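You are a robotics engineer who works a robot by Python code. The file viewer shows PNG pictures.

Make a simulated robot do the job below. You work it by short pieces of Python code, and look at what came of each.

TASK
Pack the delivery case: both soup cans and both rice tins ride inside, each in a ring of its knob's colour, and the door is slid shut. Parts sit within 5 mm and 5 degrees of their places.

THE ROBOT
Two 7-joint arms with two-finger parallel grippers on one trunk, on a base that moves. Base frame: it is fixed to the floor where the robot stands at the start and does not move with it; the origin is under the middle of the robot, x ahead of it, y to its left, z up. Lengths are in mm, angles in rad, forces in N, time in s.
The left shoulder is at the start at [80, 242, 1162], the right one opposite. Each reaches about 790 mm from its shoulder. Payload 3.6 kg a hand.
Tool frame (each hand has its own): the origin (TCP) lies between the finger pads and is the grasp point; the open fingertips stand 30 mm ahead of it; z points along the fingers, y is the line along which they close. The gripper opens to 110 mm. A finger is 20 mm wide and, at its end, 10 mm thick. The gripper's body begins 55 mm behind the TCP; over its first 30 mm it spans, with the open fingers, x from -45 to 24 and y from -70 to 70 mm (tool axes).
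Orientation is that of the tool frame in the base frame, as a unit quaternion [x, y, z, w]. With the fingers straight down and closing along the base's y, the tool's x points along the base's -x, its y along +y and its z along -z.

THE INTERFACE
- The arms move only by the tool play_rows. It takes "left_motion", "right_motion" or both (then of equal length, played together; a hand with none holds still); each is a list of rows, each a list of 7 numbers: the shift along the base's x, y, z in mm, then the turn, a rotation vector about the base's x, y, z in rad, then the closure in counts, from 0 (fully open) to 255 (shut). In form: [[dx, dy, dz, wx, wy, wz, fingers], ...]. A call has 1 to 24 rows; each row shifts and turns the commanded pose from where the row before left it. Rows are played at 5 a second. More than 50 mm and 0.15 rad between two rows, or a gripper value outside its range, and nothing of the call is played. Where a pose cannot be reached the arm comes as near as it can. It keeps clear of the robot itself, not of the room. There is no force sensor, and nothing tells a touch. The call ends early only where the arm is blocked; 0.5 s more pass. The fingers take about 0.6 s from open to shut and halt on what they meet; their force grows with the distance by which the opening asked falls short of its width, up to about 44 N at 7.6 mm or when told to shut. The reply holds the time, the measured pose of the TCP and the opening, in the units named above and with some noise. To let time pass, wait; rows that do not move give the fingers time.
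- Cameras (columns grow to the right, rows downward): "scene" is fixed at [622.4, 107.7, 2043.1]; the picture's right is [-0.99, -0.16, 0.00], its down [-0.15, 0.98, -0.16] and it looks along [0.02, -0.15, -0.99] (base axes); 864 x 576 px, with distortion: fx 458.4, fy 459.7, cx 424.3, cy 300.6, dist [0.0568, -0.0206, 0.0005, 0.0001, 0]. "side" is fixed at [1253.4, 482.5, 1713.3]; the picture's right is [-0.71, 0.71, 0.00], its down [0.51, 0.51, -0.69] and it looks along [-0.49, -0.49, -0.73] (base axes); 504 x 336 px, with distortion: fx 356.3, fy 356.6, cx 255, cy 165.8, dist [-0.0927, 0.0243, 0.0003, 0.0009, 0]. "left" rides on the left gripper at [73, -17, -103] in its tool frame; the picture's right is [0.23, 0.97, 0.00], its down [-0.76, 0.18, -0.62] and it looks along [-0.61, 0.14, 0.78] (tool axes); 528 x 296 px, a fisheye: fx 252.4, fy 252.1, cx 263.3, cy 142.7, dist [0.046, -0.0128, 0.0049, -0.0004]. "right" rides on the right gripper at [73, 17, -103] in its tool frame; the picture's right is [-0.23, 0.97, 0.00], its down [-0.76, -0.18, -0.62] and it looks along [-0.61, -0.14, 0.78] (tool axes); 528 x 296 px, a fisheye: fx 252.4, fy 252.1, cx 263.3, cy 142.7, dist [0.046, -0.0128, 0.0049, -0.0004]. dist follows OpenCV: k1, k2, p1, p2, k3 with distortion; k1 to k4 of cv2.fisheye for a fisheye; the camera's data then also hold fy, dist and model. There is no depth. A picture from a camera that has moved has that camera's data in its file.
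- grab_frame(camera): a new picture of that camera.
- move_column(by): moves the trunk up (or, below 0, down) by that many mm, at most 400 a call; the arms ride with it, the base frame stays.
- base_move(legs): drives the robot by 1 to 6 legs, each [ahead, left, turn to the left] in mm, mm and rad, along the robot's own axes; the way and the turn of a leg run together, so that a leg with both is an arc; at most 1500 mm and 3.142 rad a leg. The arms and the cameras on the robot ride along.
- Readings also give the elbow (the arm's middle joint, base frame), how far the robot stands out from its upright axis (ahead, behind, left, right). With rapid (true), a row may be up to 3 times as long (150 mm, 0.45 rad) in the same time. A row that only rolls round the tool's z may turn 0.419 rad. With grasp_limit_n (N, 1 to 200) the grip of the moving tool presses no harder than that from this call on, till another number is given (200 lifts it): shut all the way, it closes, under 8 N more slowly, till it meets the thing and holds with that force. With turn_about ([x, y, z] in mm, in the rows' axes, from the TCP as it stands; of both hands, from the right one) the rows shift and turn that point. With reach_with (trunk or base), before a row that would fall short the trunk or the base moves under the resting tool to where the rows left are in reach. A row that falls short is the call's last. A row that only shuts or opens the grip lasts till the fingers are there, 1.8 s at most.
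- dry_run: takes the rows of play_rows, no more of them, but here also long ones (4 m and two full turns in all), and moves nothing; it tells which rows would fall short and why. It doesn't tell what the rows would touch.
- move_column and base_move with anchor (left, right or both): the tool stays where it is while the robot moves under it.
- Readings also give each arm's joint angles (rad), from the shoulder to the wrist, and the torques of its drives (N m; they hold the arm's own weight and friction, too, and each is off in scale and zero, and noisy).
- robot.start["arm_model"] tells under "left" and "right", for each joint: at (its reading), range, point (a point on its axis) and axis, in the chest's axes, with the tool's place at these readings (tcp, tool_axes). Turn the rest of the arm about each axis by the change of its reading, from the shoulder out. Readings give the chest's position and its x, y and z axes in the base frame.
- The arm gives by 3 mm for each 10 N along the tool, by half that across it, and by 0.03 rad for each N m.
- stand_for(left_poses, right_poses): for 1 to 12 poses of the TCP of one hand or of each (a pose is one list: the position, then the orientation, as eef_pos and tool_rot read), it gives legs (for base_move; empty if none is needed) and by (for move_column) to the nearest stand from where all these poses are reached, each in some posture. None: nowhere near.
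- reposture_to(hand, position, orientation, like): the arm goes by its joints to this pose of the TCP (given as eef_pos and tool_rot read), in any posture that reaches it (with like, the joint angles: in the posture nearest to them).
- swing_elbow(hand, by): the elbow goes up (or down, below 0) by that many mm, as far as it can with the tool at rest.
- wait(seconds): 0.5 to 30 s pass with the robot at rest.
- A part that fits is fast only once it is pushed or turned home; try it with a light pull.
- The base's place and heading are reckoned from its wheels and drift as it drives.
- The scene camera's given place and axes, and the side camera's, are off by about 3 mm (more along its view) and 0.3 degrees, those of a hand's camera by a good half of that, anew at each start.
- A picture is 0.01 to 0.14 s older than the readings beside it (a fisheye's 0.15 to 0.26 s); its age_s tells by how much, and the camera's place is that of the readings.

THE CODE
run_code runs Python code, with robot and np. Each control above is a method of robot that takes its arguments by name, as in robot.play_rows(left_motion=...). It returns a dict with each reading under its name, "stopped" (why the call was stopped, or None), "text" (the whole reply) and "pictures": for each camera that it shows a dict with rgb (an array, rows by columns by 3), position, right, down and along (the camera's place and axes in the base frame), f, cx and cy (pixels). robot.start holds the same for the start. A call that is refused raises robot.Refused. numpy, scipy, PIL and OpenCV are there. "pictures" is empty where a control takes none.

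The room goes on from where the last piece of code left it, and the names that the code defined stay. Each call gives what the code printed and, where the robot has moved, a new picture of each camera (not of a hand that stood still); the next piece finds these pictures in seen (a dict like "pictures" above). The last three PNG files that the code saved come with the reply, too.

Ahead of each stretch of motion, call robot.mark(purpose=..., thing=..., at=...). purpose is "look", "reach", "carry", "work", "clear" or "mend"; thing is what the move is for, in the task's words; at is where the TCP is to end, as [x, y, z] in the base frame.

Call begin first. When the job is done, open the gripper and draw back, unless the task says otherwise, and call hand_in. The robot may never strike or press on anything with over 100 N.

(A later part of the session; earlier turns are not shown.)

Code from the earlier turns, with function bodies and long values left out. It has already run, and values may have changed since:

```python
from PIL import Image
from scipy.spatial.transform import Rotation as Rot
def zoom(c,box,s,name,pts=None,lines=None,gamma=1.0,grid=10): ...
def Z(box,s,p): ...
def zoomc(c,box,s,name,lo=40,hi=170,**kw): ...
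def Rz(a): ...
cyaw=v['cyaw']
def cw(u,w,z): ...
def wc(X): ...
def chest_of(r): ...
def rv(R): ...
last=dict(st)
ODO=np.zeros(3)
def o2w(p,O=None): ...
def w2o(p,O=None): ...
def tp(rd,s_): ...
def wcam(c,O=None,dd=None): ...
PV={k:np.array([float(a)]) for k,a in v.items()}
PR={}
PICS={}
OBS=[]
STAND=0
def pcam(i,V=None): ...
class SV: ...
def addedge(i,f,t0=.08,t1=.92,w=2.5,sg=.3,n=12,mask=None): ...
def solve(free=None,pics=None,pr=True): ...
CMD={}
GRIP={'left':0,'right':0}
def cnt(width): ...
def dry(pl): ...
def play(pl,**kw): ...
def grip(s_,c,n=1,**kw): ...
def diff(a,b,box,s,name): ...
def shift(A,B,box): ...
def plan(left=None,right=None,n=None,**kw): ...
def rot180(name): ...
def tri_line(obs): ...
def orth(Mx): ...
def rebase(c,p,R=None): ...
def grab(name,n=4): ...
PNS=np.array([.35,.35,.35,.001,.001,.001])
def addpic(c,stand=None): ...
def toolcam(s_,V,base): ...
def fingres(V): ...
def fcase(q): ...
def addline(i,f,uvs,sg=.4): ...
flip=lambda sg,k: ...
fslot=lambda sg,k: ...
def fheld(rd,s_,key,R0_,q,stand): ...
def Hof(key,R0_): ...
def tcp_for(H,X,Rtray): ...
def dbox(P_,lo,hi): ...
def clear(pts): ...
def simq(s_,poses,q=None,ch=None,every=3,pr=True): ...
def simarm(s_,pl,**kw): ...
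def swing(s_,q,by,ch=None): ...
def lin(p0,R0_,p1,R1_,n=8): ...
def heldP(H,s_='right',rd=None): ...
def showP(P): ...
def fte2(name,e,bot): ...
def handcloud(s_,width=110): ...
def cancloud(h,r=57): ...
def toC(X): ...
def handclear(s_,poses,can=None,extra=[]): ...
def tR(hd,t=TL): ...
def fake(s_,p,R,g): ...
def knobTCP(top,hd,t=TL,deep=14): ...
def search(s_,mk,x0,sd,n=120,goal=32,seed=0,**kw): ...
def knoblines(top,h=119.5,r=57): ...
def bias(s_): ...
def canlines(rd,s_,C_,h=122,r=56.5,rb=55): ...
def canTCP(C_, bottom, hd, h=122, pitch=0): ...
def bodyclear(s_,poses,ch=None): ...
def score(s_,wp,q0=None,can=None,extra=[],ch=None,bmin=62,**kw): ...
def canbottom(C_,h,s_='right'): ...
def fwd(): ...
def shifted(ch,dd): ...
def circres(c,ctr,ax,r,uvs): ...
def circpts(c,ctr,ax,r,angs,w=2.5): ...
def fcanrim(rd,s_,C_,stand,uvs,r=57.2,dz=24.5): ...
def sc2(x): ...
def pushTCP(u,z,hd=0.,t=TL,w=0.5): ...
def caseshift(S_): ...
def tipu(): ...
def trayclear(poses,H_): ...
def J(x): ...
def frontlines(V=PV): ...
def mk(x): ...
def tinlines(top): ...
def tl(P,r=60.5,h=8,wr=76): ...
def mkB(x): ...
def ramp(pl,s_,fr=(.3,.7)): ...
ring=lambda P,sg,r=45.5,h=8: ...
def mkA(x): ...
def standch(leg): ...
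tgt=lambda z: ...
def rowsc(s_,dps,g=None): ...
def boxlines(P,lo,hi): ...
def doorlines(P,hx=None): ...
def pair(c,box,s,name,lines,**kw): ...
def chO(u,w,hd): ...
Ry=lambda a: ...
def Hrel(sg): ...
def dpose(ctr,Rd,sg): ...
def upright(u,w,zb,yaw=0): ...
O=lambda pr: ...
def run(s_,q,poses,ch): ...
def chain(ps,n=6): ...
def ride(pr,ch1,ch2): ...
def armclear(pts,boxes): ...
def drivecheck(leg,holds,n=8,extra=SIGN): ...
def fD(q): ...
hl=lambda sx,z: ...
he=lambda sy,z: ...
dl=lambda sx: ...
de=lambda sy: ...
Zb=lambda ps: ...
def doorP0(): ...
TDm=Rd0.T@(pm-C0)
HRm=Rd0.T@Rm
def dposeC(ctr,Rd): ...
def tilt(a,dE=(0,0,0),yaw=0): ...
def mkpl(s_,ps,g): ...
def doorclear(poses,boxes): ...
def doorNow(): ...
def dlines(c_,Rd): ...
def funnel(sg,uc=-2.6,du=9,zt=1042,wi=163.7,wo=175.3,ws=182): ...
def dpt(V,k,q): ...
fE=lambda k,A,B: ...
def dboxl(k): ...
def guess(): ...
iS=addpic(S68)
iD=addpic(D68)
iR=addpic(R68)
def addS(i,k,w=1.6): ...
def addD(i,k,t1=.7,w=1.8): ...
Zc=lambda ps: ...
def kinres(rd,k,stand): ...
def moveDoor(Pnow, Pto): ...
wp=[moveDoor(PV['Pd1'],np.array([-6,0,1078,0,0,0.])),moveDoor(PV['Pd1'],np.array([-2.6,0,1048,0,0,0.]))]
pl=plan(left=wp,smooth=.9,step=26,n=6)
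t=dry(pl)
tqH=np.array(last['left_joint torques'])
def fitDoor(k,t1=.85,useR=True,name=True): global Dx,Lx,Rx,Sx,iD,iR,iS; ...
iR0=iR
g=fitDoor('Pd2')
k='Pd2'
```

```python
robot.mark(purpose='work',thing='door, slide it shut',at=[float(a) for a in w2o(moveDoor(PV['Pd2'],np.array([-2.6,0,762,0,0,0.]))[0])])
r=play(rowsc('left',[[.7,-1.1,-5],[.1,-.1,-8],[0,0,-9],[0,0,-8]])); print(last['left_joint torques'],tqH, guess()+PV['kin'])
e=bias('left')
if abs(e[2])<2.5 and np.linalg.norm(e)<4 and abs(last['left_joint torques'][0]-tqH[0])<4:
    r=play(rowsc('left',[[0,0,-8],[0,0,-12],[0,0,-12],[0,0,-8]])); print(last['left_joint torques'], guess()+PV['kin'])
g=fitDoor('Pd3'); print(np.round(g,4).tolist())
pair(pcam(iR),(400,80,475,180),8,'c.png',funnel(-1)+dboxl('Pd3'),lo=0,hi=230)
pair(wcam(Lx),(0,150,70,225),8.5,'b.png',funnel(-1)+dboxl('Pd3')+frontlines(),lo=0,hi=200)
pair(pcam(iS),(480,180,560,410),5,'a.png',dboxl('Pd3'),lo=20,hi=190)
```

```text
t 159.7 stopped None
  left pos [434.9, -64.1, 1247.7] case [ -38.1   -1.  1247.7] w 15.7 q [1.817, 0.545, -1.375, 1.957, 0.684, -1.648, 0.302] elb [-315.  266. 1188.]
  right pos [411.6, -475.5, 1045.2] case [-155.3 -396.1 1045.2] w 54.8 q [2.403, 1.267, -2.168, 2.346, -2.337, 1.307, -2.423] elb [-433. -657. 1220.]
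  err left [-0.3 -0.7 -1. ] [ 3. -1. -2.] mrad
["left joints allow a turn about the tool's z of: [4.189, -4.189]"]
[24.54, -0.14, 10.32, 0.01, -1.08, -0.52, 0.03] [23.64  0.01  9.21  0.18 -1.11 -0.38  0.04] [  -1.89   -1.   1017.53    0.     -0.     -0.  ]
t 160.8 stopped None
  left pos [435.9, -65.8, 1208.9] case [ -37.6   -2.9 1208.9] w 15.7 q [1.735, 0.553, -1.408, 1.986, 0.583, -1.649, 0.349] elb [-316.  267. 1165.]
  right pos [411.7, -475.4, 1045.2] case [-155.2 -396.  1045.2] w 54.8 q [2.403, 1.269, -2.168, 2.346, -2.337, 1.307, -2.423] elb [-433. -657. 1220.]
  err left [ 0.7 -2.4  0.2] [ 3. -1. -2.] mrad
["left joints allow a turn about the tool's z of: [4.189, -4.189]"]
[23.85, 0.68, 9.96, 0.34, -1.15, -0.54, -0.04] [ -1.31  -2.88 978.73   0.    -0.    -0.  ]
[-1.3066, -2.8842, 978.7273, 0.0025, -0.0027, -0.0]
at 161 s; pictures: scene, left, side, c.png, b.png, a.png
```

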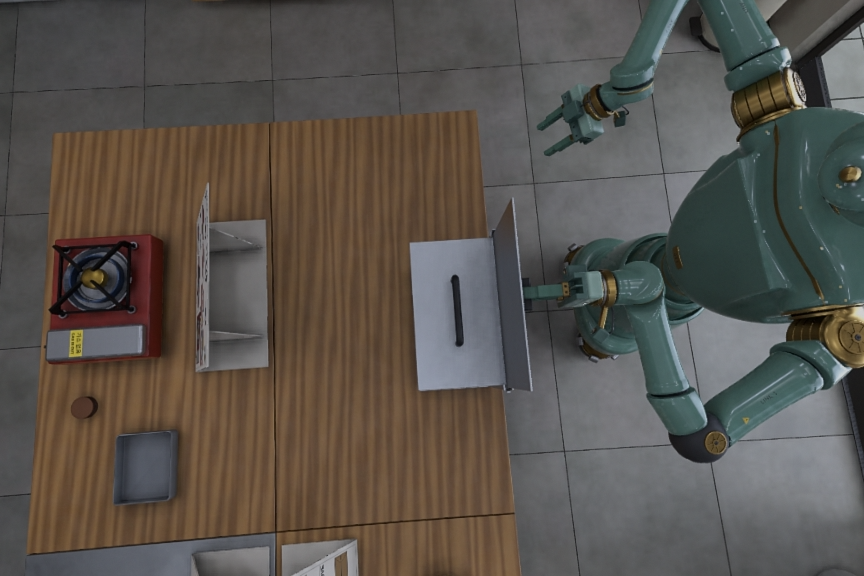

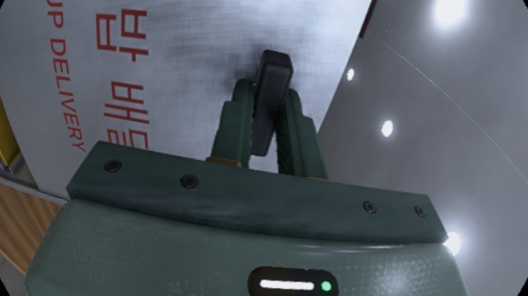

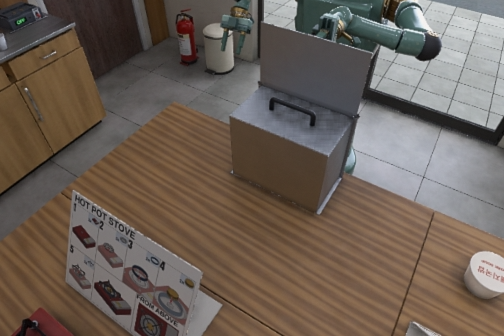

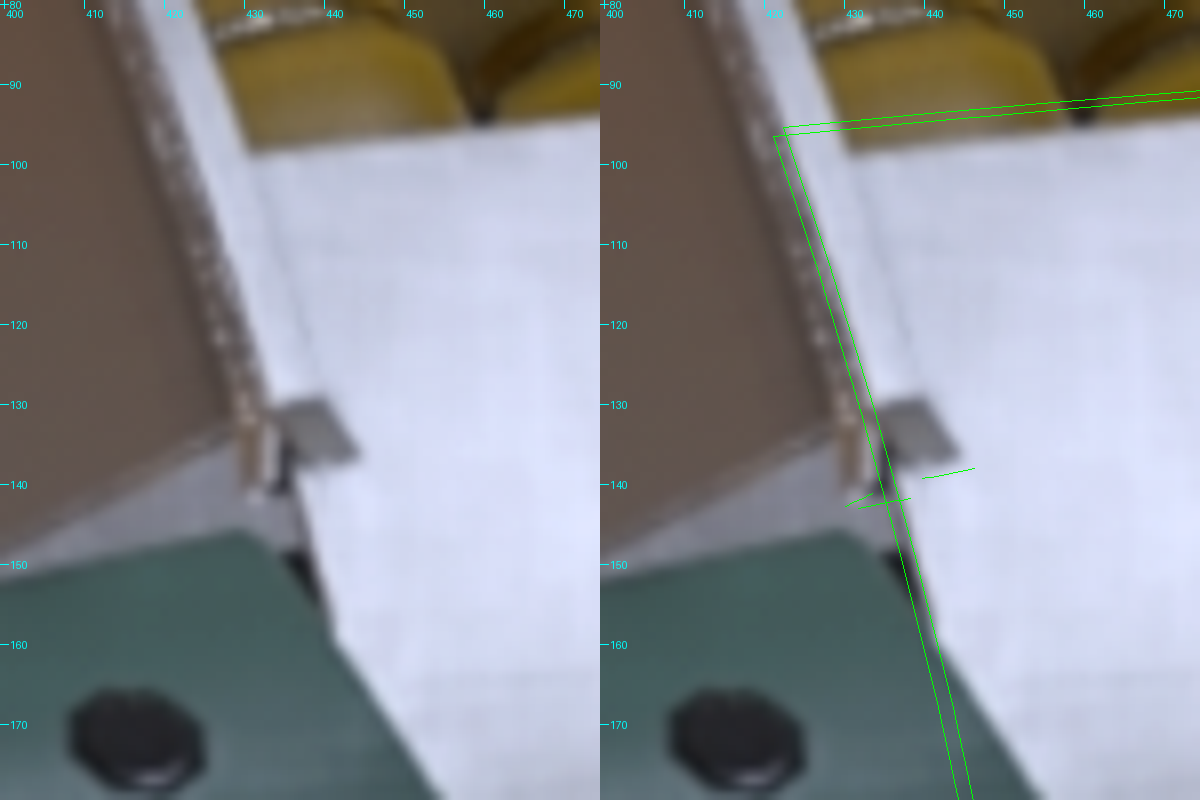

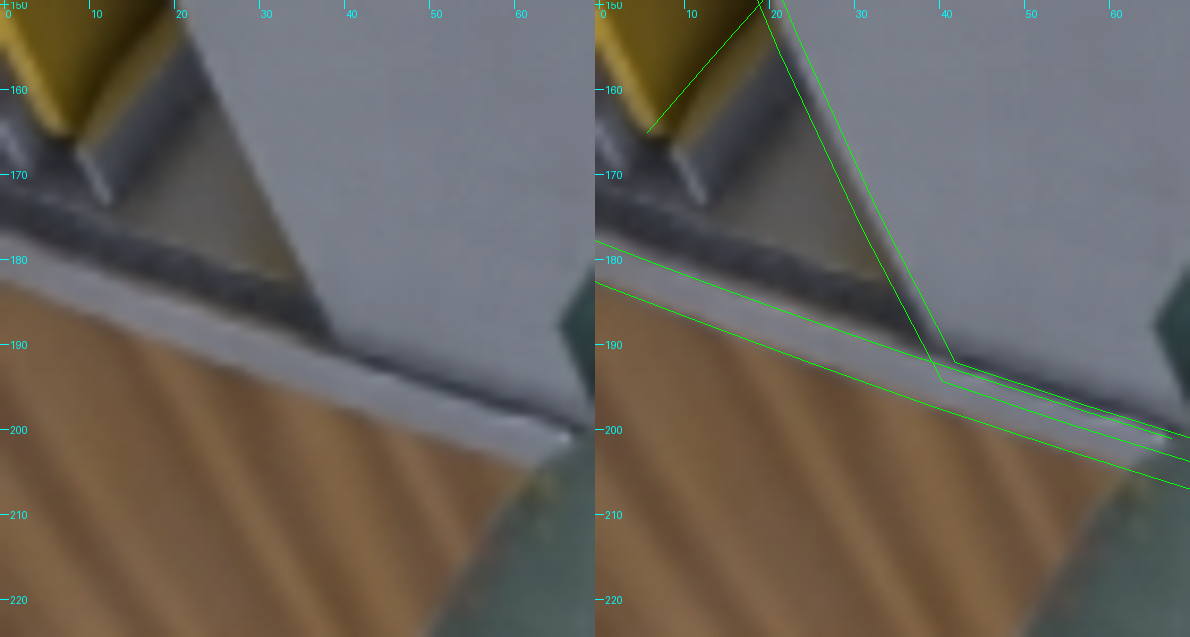

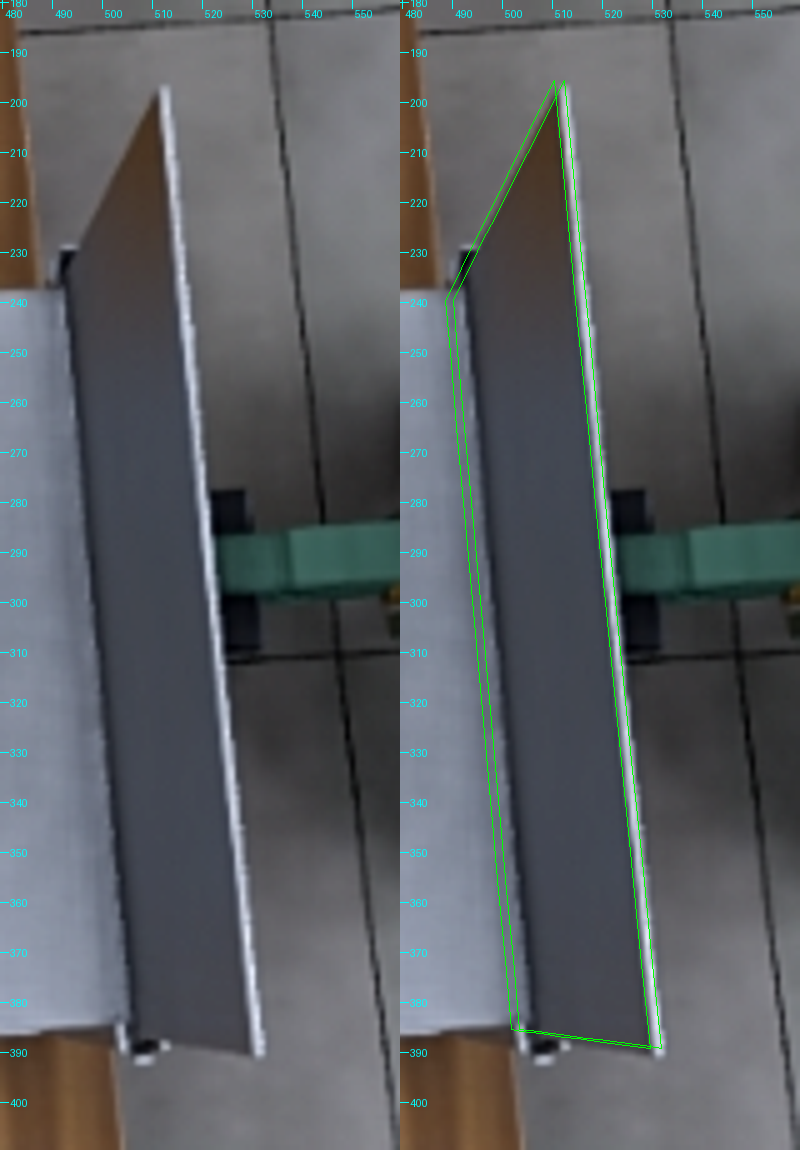

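```python
print(PV['zfl'])
pl=rowsc('left',[[-.3,.5,-10],[-.3,.5,-20],[0,0,-27],[0,0,-28],[0,0,-28],[0,0,-28],[0,0,-27],[0,0,-20],[0,0,-12],[0,0,-6]])
t=dry(pl); print(t); print(run('left',np.array(last['left_joint angles']),pl['left'][1],chest_of(last))[1]); assert 'every row' in t
r=play(pl); print(last['left_joint torques'], guess()+PV['kin']); tq1=np.array(last['left_joint torques'])
g=fitDoor('Pd4'); print(np.round(g,4).tolist(), caseshift(Sx))
zoomc(pcam(iR),(340,0,528,200),5,'c.png',lines=dboxl('Pd4'),lo=0,hi=230)
pair(wcam(Lx),(0,100,90,240),6,'b.png',dboxl('Pd4')+frontlines(),lo=0,hi=200)
pair(pcam(iD),(245,65,370,135),8,'a.png',dboxl('Pd4'),lo=20,hi=220)
```

```text
[761.89]
10 rows: every row is in reach
mm 0.52(j4) cl 178 e 0 wd 374-407 dq 0.08 q [ 1.39  0.54 -1.66  1.86  0.04 -1.57  0.64] elb [-330.  263. 1061.]
t 163.3 stopped None
  left pos [435.2, -61.7, 1003.1] case [ -37.3    1.2 1003.1] w 15.7 q [1.398, 0.538, -1.674, 1.861, 0.049, -1.569, 0.644] elb [-332.  265. 1063.]
  right pos [411.7, -475.5, 1045.3] case [-155.2 -396.1 1045.3] w 54.8 q [2.405, 1.269, -2.166, 2.346, -2.335, 1.309, -2.424] elb [-433. -657. 1220.]
  err left [0.8 0.9 0.4] [ 3.  1. -4.] mrad
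["left joints allow a turn about the tool's z of: [4.538, -4.014]"]
[23.66, 0.94, 9.05, 1.73, -1.23, -0.82, -0.09] [ -1.5    1.25 772.86   0.    -0.    -0.  ]
[-1.5003, 1.247, 772.8561, 0.0027, -0.0007, -0.002] [array([-0.4, -0.2,  0. ]), array([-0.7, -0.4, -0.2]), array([-0.7, -0.2,  0. ])]
at 163 s; pictures: scene, left, side, c.png, b.png, a.png
```

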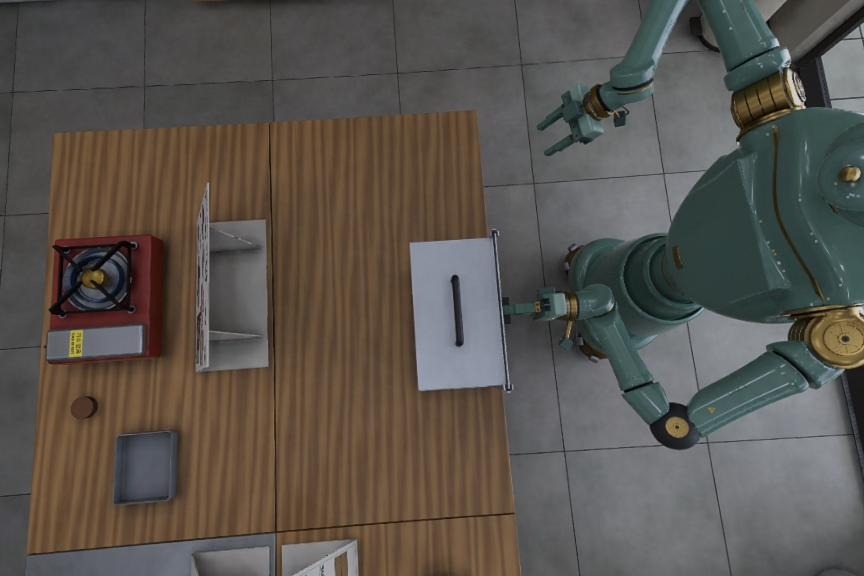

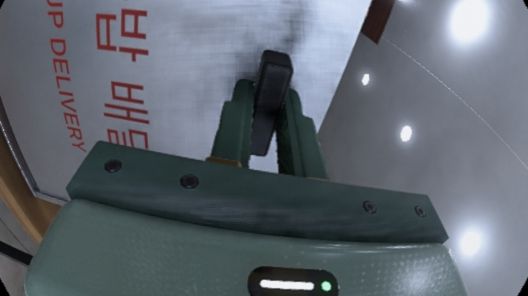

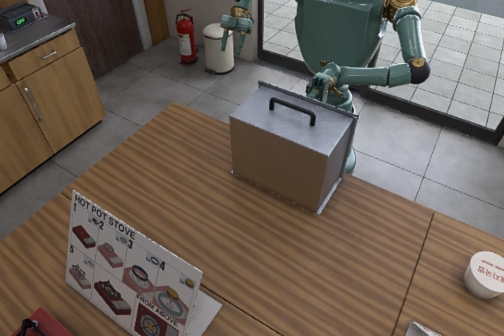

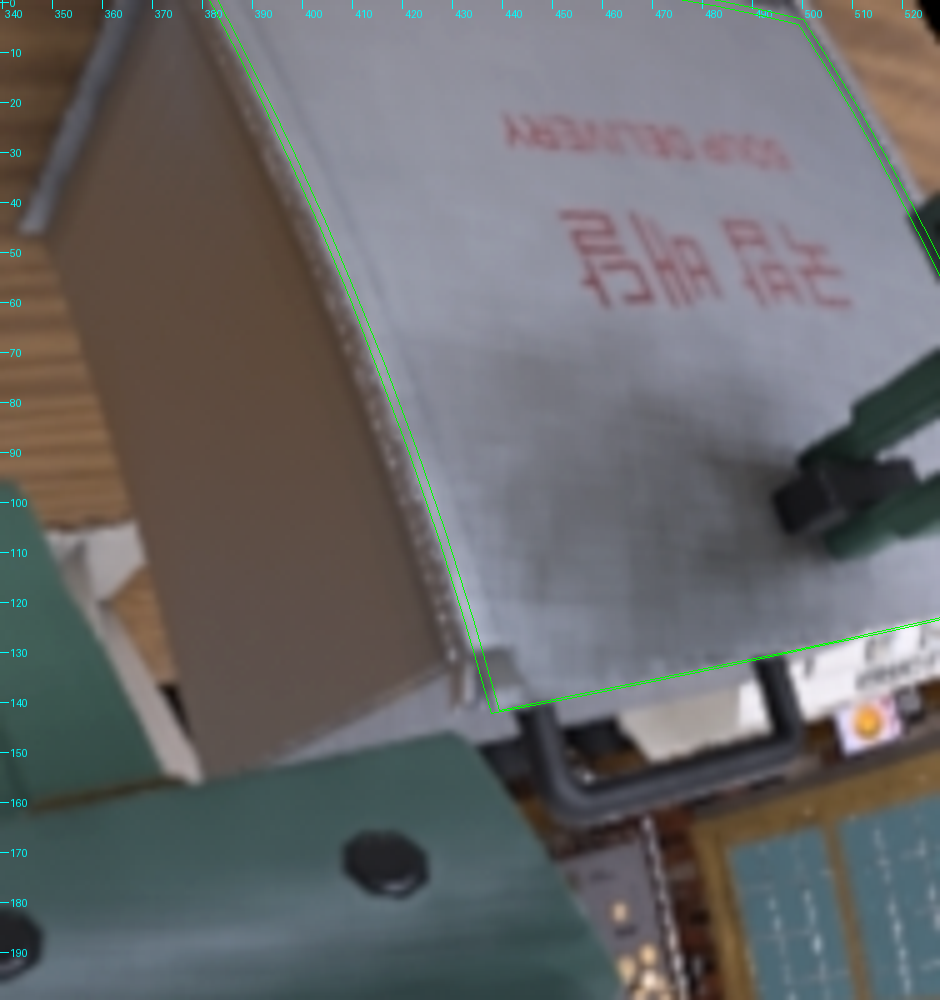

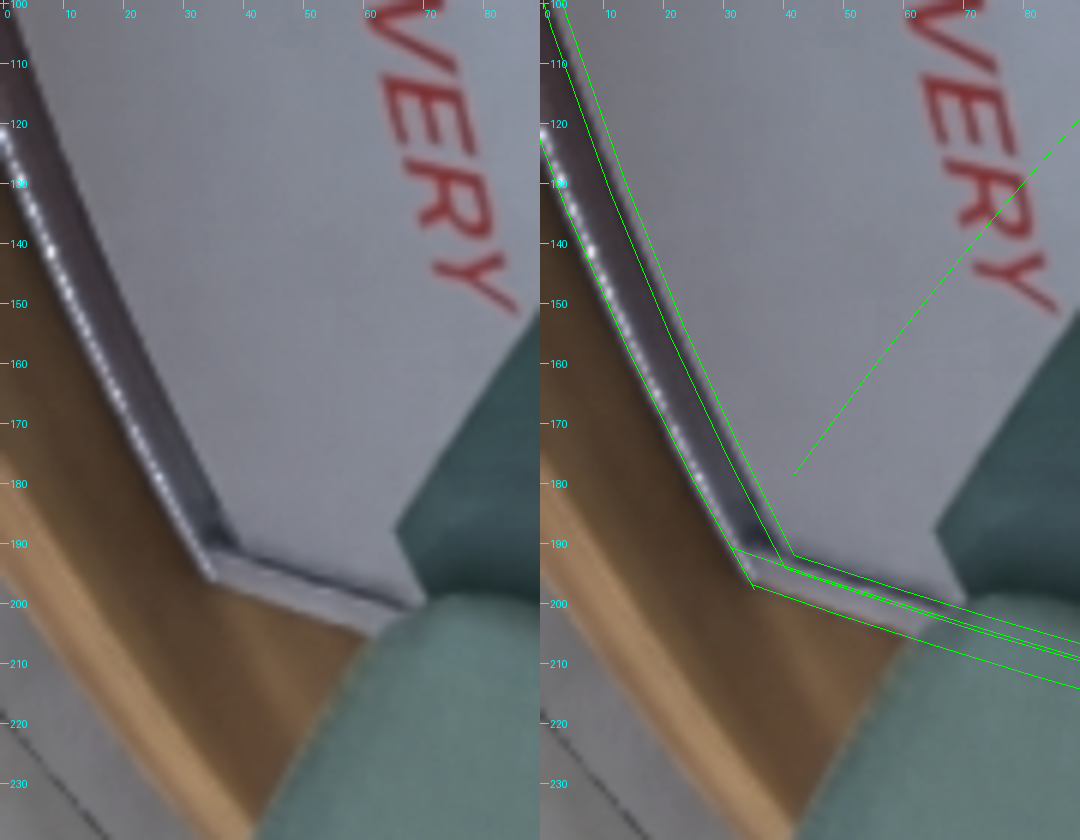

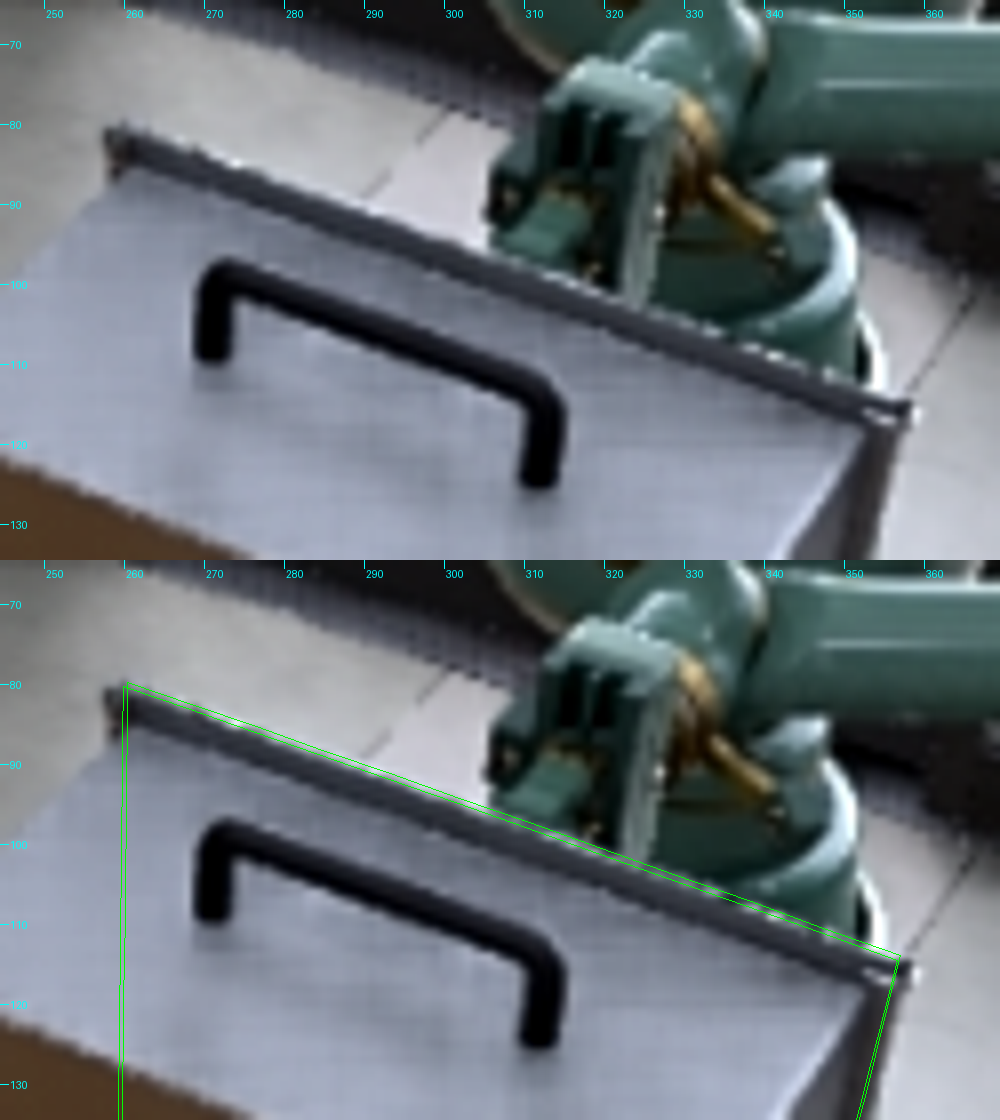

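```python
r=play(rowsc('left',[[0,0,-5],[0,0,-4.5],[0,0,-3.5]])); print(last['left_joint torques'],tq1, guess()+PV['kin'])
L70,_=grab('left',6); R70,_=grab('right',6); D70,_=grab('side',6)
zoomc(wcam(L70),(0,100,90,240),7,'b.png',lo=0,hi=200)
zoomc(wcam(R70),(400,100,528,170),8,'c.png',lo=0,hi=230)
```

```text
t 164.1 stopped None
  left pos [434.3, -64.2, 993.1] case [-38.7  -1.  993.1] w 15.7 q [1.377, 0.527, -1.679, 1.838, 0.021, -1.562, 0.658] elb [-329.  260. 1058.]
  right pos [409.1, -475.8, 1045.6] case [-157.8 -395.8 1045.6] w 54.8 q [2.405, 1.269, -2.166, 2.346, -2.337, 1.309, -2.423] elb [-433. -657. 1220.]
  err left [-0.1 -1.6  3.4] [ 4. -2. -3.] mrad
["left joints allow a turn about the tool's z of: [4.538, -4.014]"]
[15.83, -0.96, 5.81, 1.65, -0.2, -0.03, 0.22] [23.66  0.94  9.05  1.73 -1.23 -0.82 -0.09] [ -2.24  -0.79 762.97   0.    -0.    -0.  ]
at 164 s; pictures: scene, left, side, b.png, c.png
```

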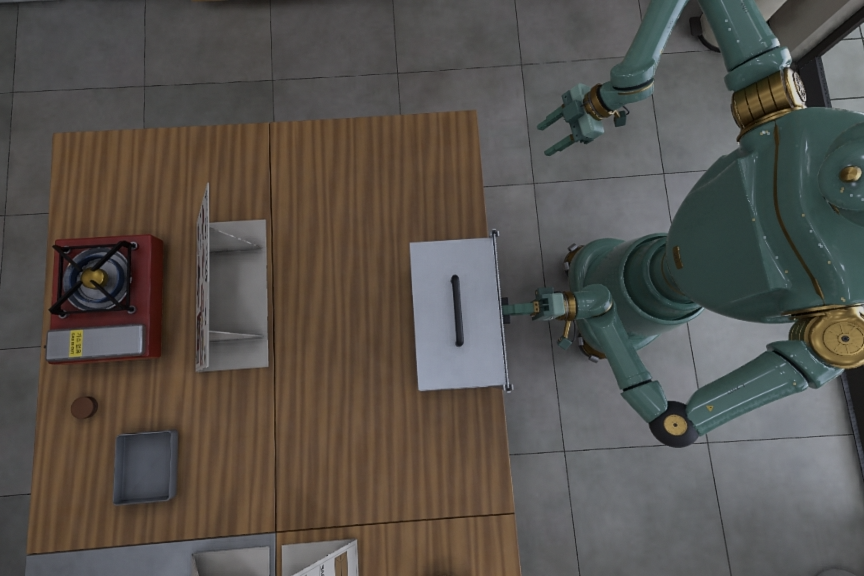

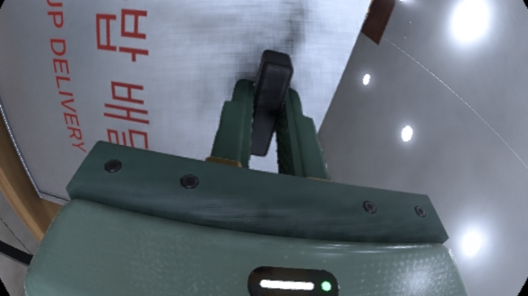

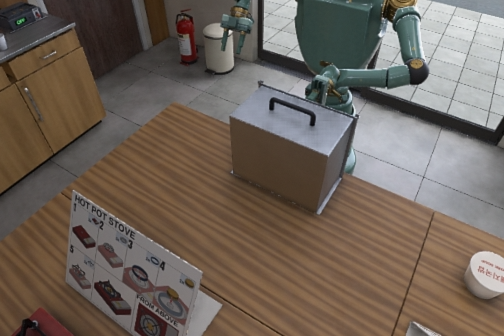

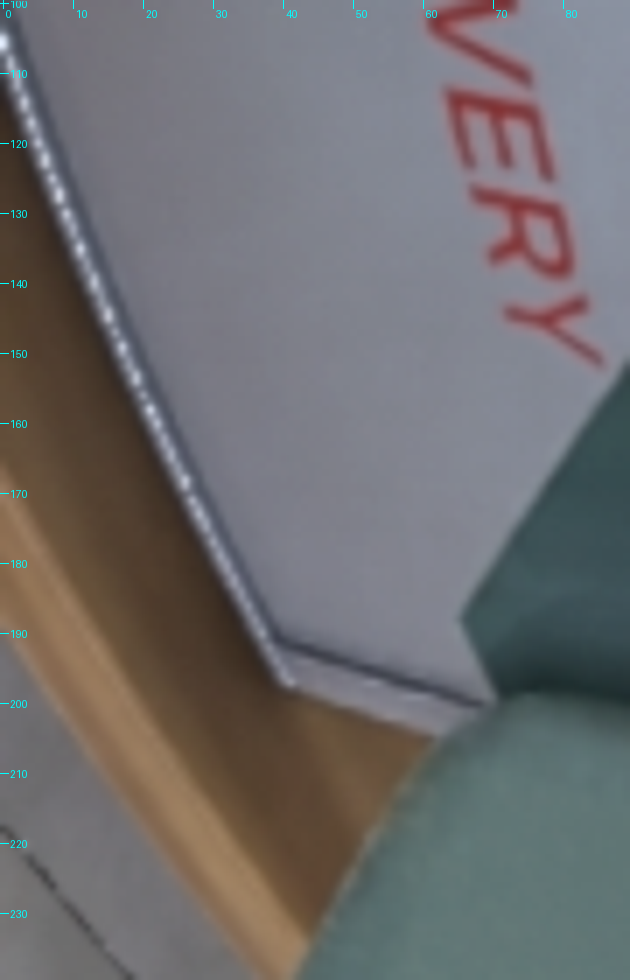

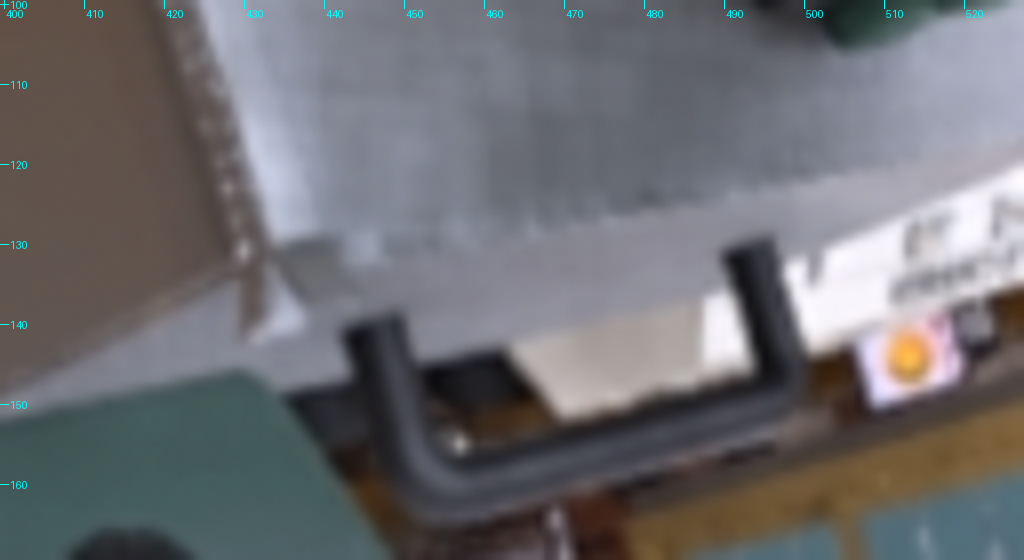

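```python
pc=o2w(CMD['left'][0]); Rc_=Rz(ODO[2])@CMD['left'][1]
sv=GRIP['left']; GRIP['left']=cnt(42)
pB=pc+Rz(cyaw)@[-115,12,0]
pl=plan(left=[(pB,Rc_,cnt(80))],n=5); GRIP['left']=sv
print(run('left',np.array(last['left_joint angles']),pl['left'][1],chest_of(last))[1],bodyclear('left',pl['left'][1]).min())
t=dry(pl); print(t); assert 'every row' in t
robot.mark(purpose='clear',thing='door, now shut',at=[float(a) for a in w2o(pB)])
grip('left',cnt(42),n=1)
r=play(pl)
L71,_=grab('left',6); R71,_=grab('right',6); D71,_=grab('side',6); S71,_=grab('scene',6)
PV['Pd5']=np.array([-2.6,0,762,0,0,0.])
zoomc(wcam(L71),(0,0,528,296),2.4,'a.png',lo=0,hi=220,lines=dboxl('Pd5')[1:]+frontlines()[:5],grid=50)
pair(wcam(D71),(220,65,370,220),4.3,'b.png',dboxl('Pd5'),lo=20,hi=220)
print(caseshift(S71))
S0=PICS[0][0]
diff(S0,S71,(0,0,864,576),1.4,'c.png')
```

```text
mm 0.27(j4) cl 195 e 0 wd 314-398 dq 0.12 q [ 1.2   0.67 -1.67  2.24  0.   -1.89  0.68] elb [-375.  296. 1025.] 123.0
5 rows: every row is in reach
t 165.3 stopped None
  left pos [435.0, -63.2, 990.0] case [-37.8  -0.2 990. ] w 42.6 q [1.374, 0.527, -1.682, 1.834, 0.012, -1.559, 0.661] elb [-334.  262. 1053.]
  right pos [409.5, -475.5, 1045.4] case [-157.3 -395.6 1045.4] w 54.8 q [2.405, 1.269, -2.166, 2.346, -2.335, 1.309, -2.423] elb [-433. -657. 1220.]
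t 166.8 stopped None
  left pos [318.1, -77.8, 990.0] case [-155.    12.4  990. ] w 79.5 q [1.216, 0.668, -1.684, 2.253, 0.017, -1.911, 0.686] elb [-372.  300. 1027.]
  right pos [409.5, -475.6, 1045.3] case [-157.4 -395.7 1045.3] w 54.8 q [2.405, 1.269, -2.166, 2.346, -2.335, 1.309, -2.423] elb [-433. -657. 1220.]
  err left [-1.7 -0.5  0.3] [ 4. -0.  1.] mrad
["left joints allow a turn about the tool's z of: [4.887, -4.014]"]
[array([-0.4, -0.2,  0. ]), array([-0.7, -0.4, -0.2]), array([-0.9, -0.3, -0.2])]
at 167 s; pictures: scene, left, side, a.png, b.png
```

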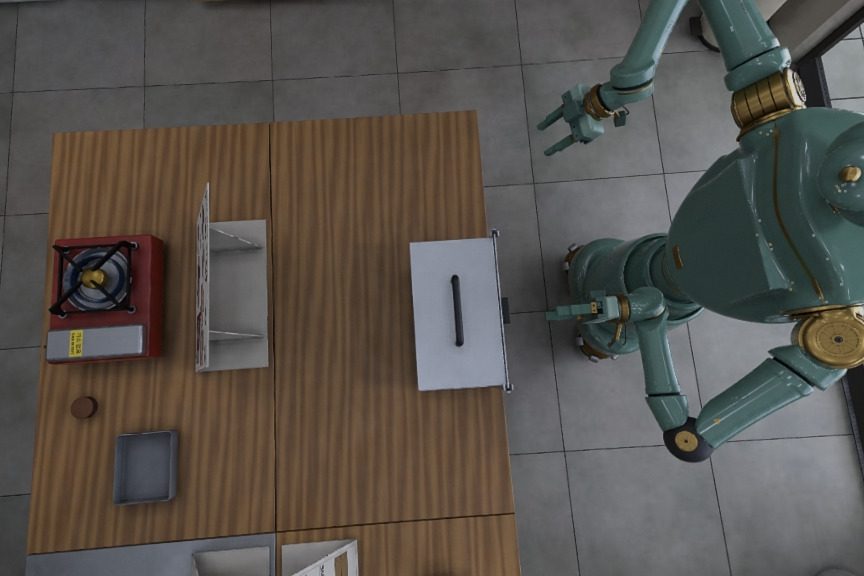

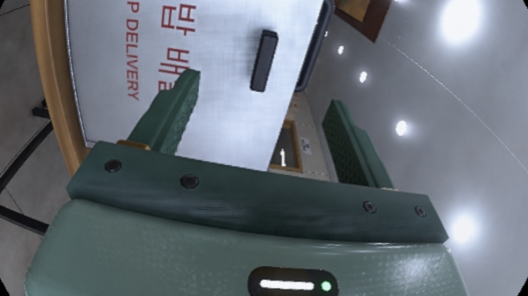

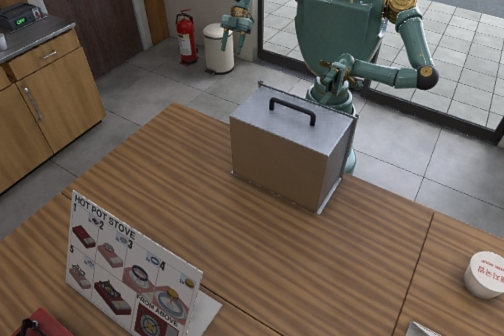

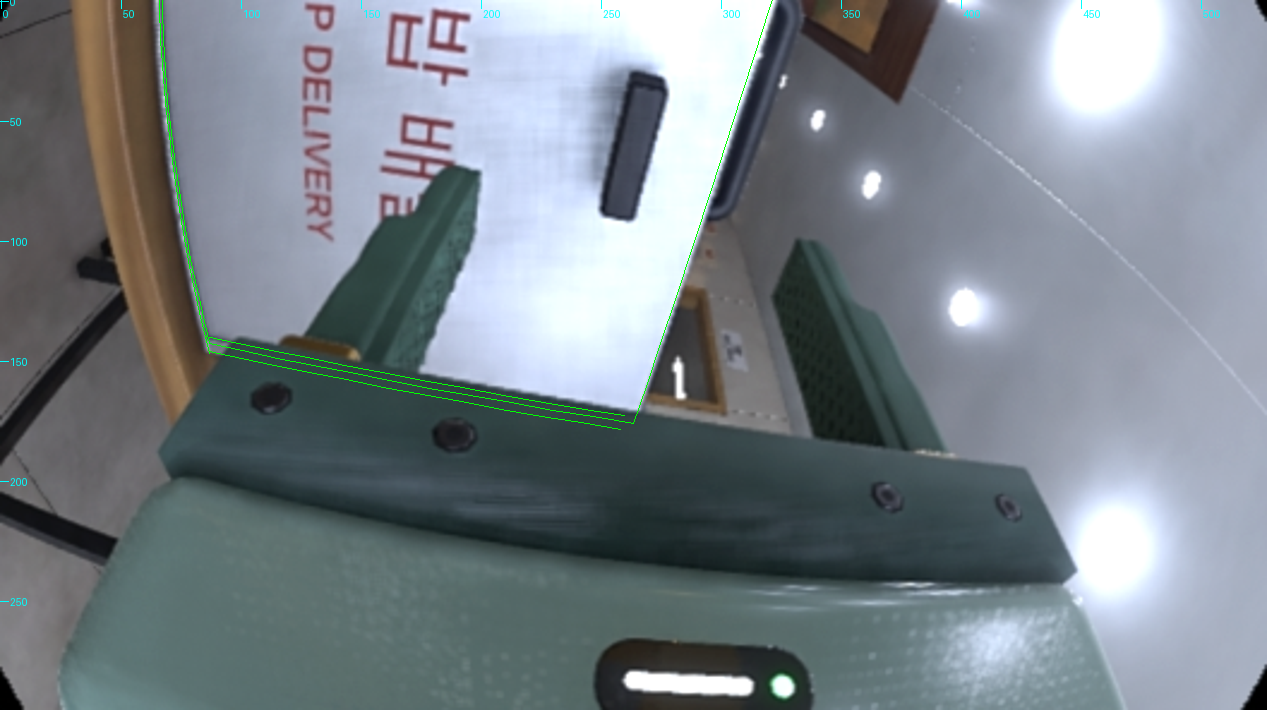

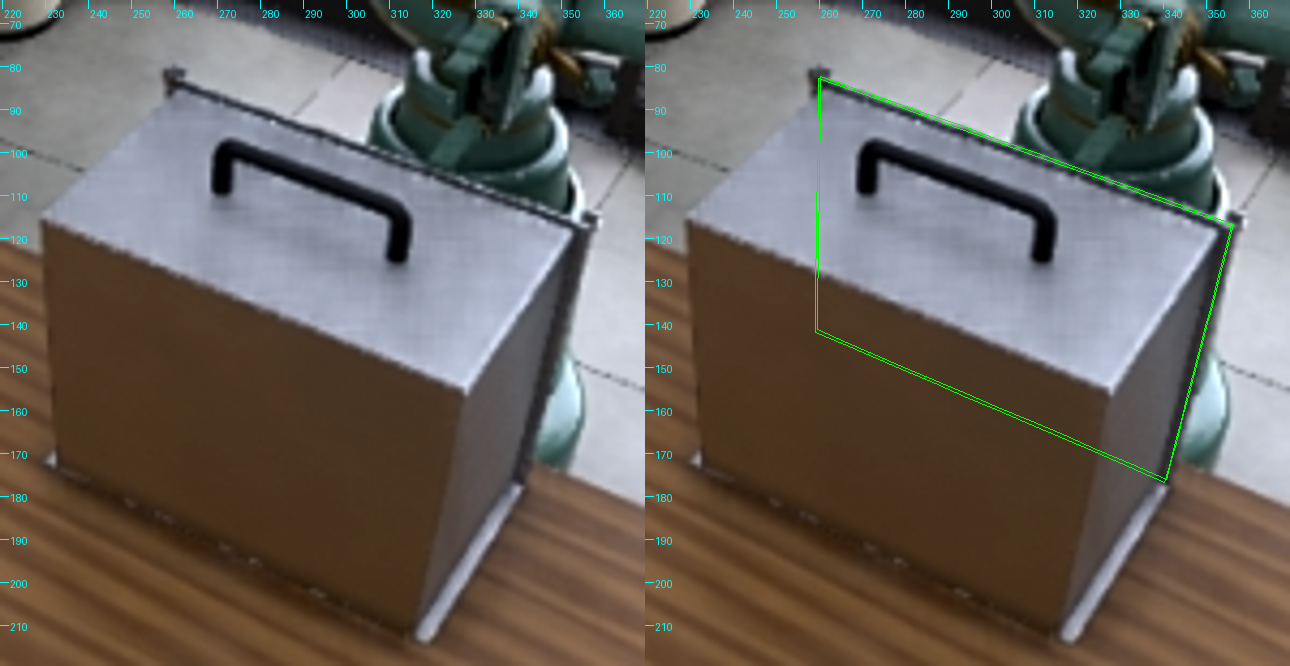

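```python
A=robot.start['pictures']['scene']['rgb'].astype(float); B=S71['rgb'].astype(float)
B*=A[150:330,70:190].mean()/B[150:330,70:190].mean()
Image.fromarray(np.hstack([A[90:,20:560],np.clip(128+2*(B-A),0,255)[90:,20:560]]).astype(np.uint8)).save('a.png')
A2=robot.start['pictures']['side']['rgb'].astype(float); B2=D71['rgb'].astype(float)
Image.fromarray(np.hstack([A2,np.clip(128+2*(B2-A2),0,255)]).astype(np.uint8)).save('b.png')
zoomc(wcam(L71),(45,0,125,160),6,'c.png',lo=0,hi=200)
for nm,box in dict(stove=(45,230,165,365),sign=(195,180,272,375),pan=(112,428,182,508),cap=(68,393,100,422)).items(): print(nm,shift(robot.start['pictures']['scene'],S71,box))
print('cup',shift(robot.start['pictures']['side'],D71,(460,248,500,300)))
```

```text
stove [-0.04  0.02  0.99]
sign [-0.13 -0.21  0.92]
pan [0.72 0.21 0.94]
cap [0.11 0.21 0.99]
cup [-0.02 -0.04  1.  ]
at 167 s; pictures: a.png, b.png, c.png
```

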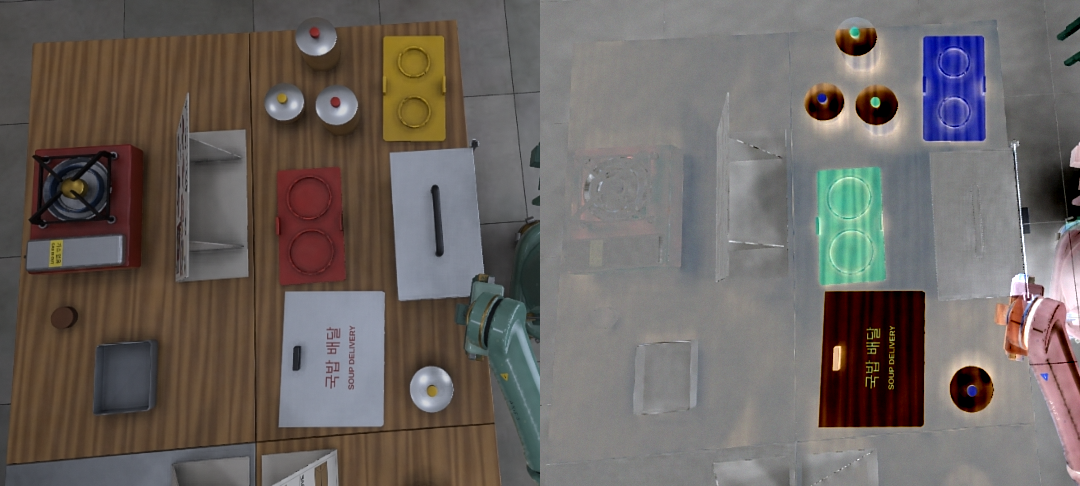

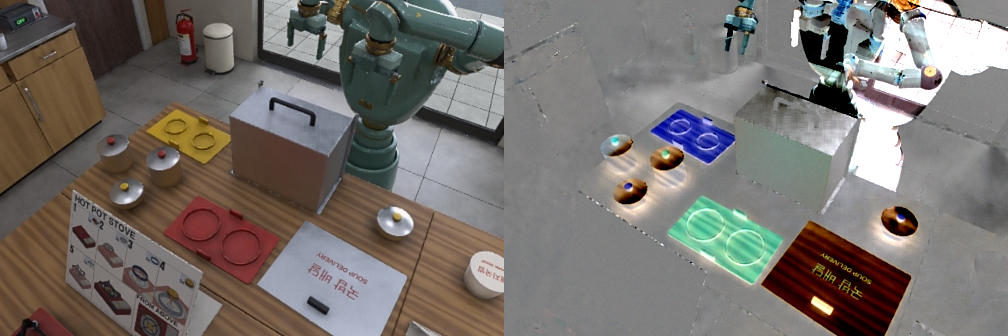

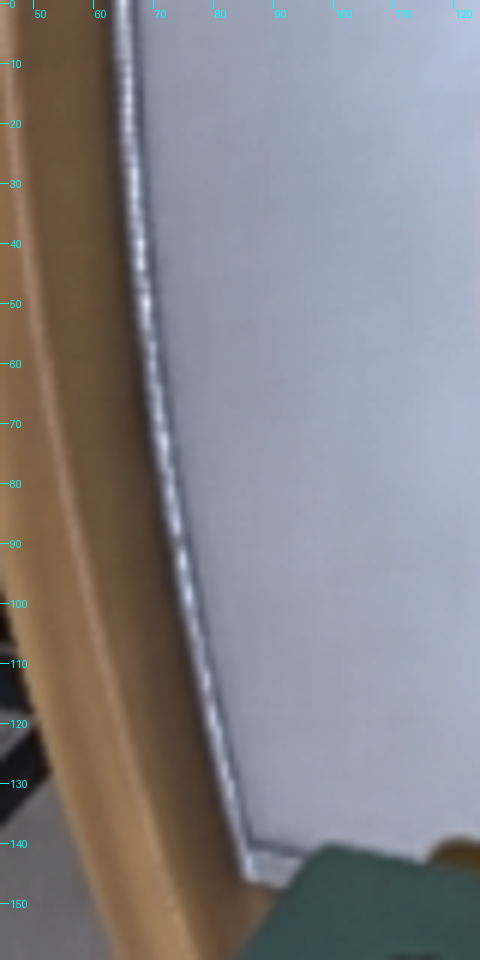

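Request:
hand_in()

```text
Handed in.
```

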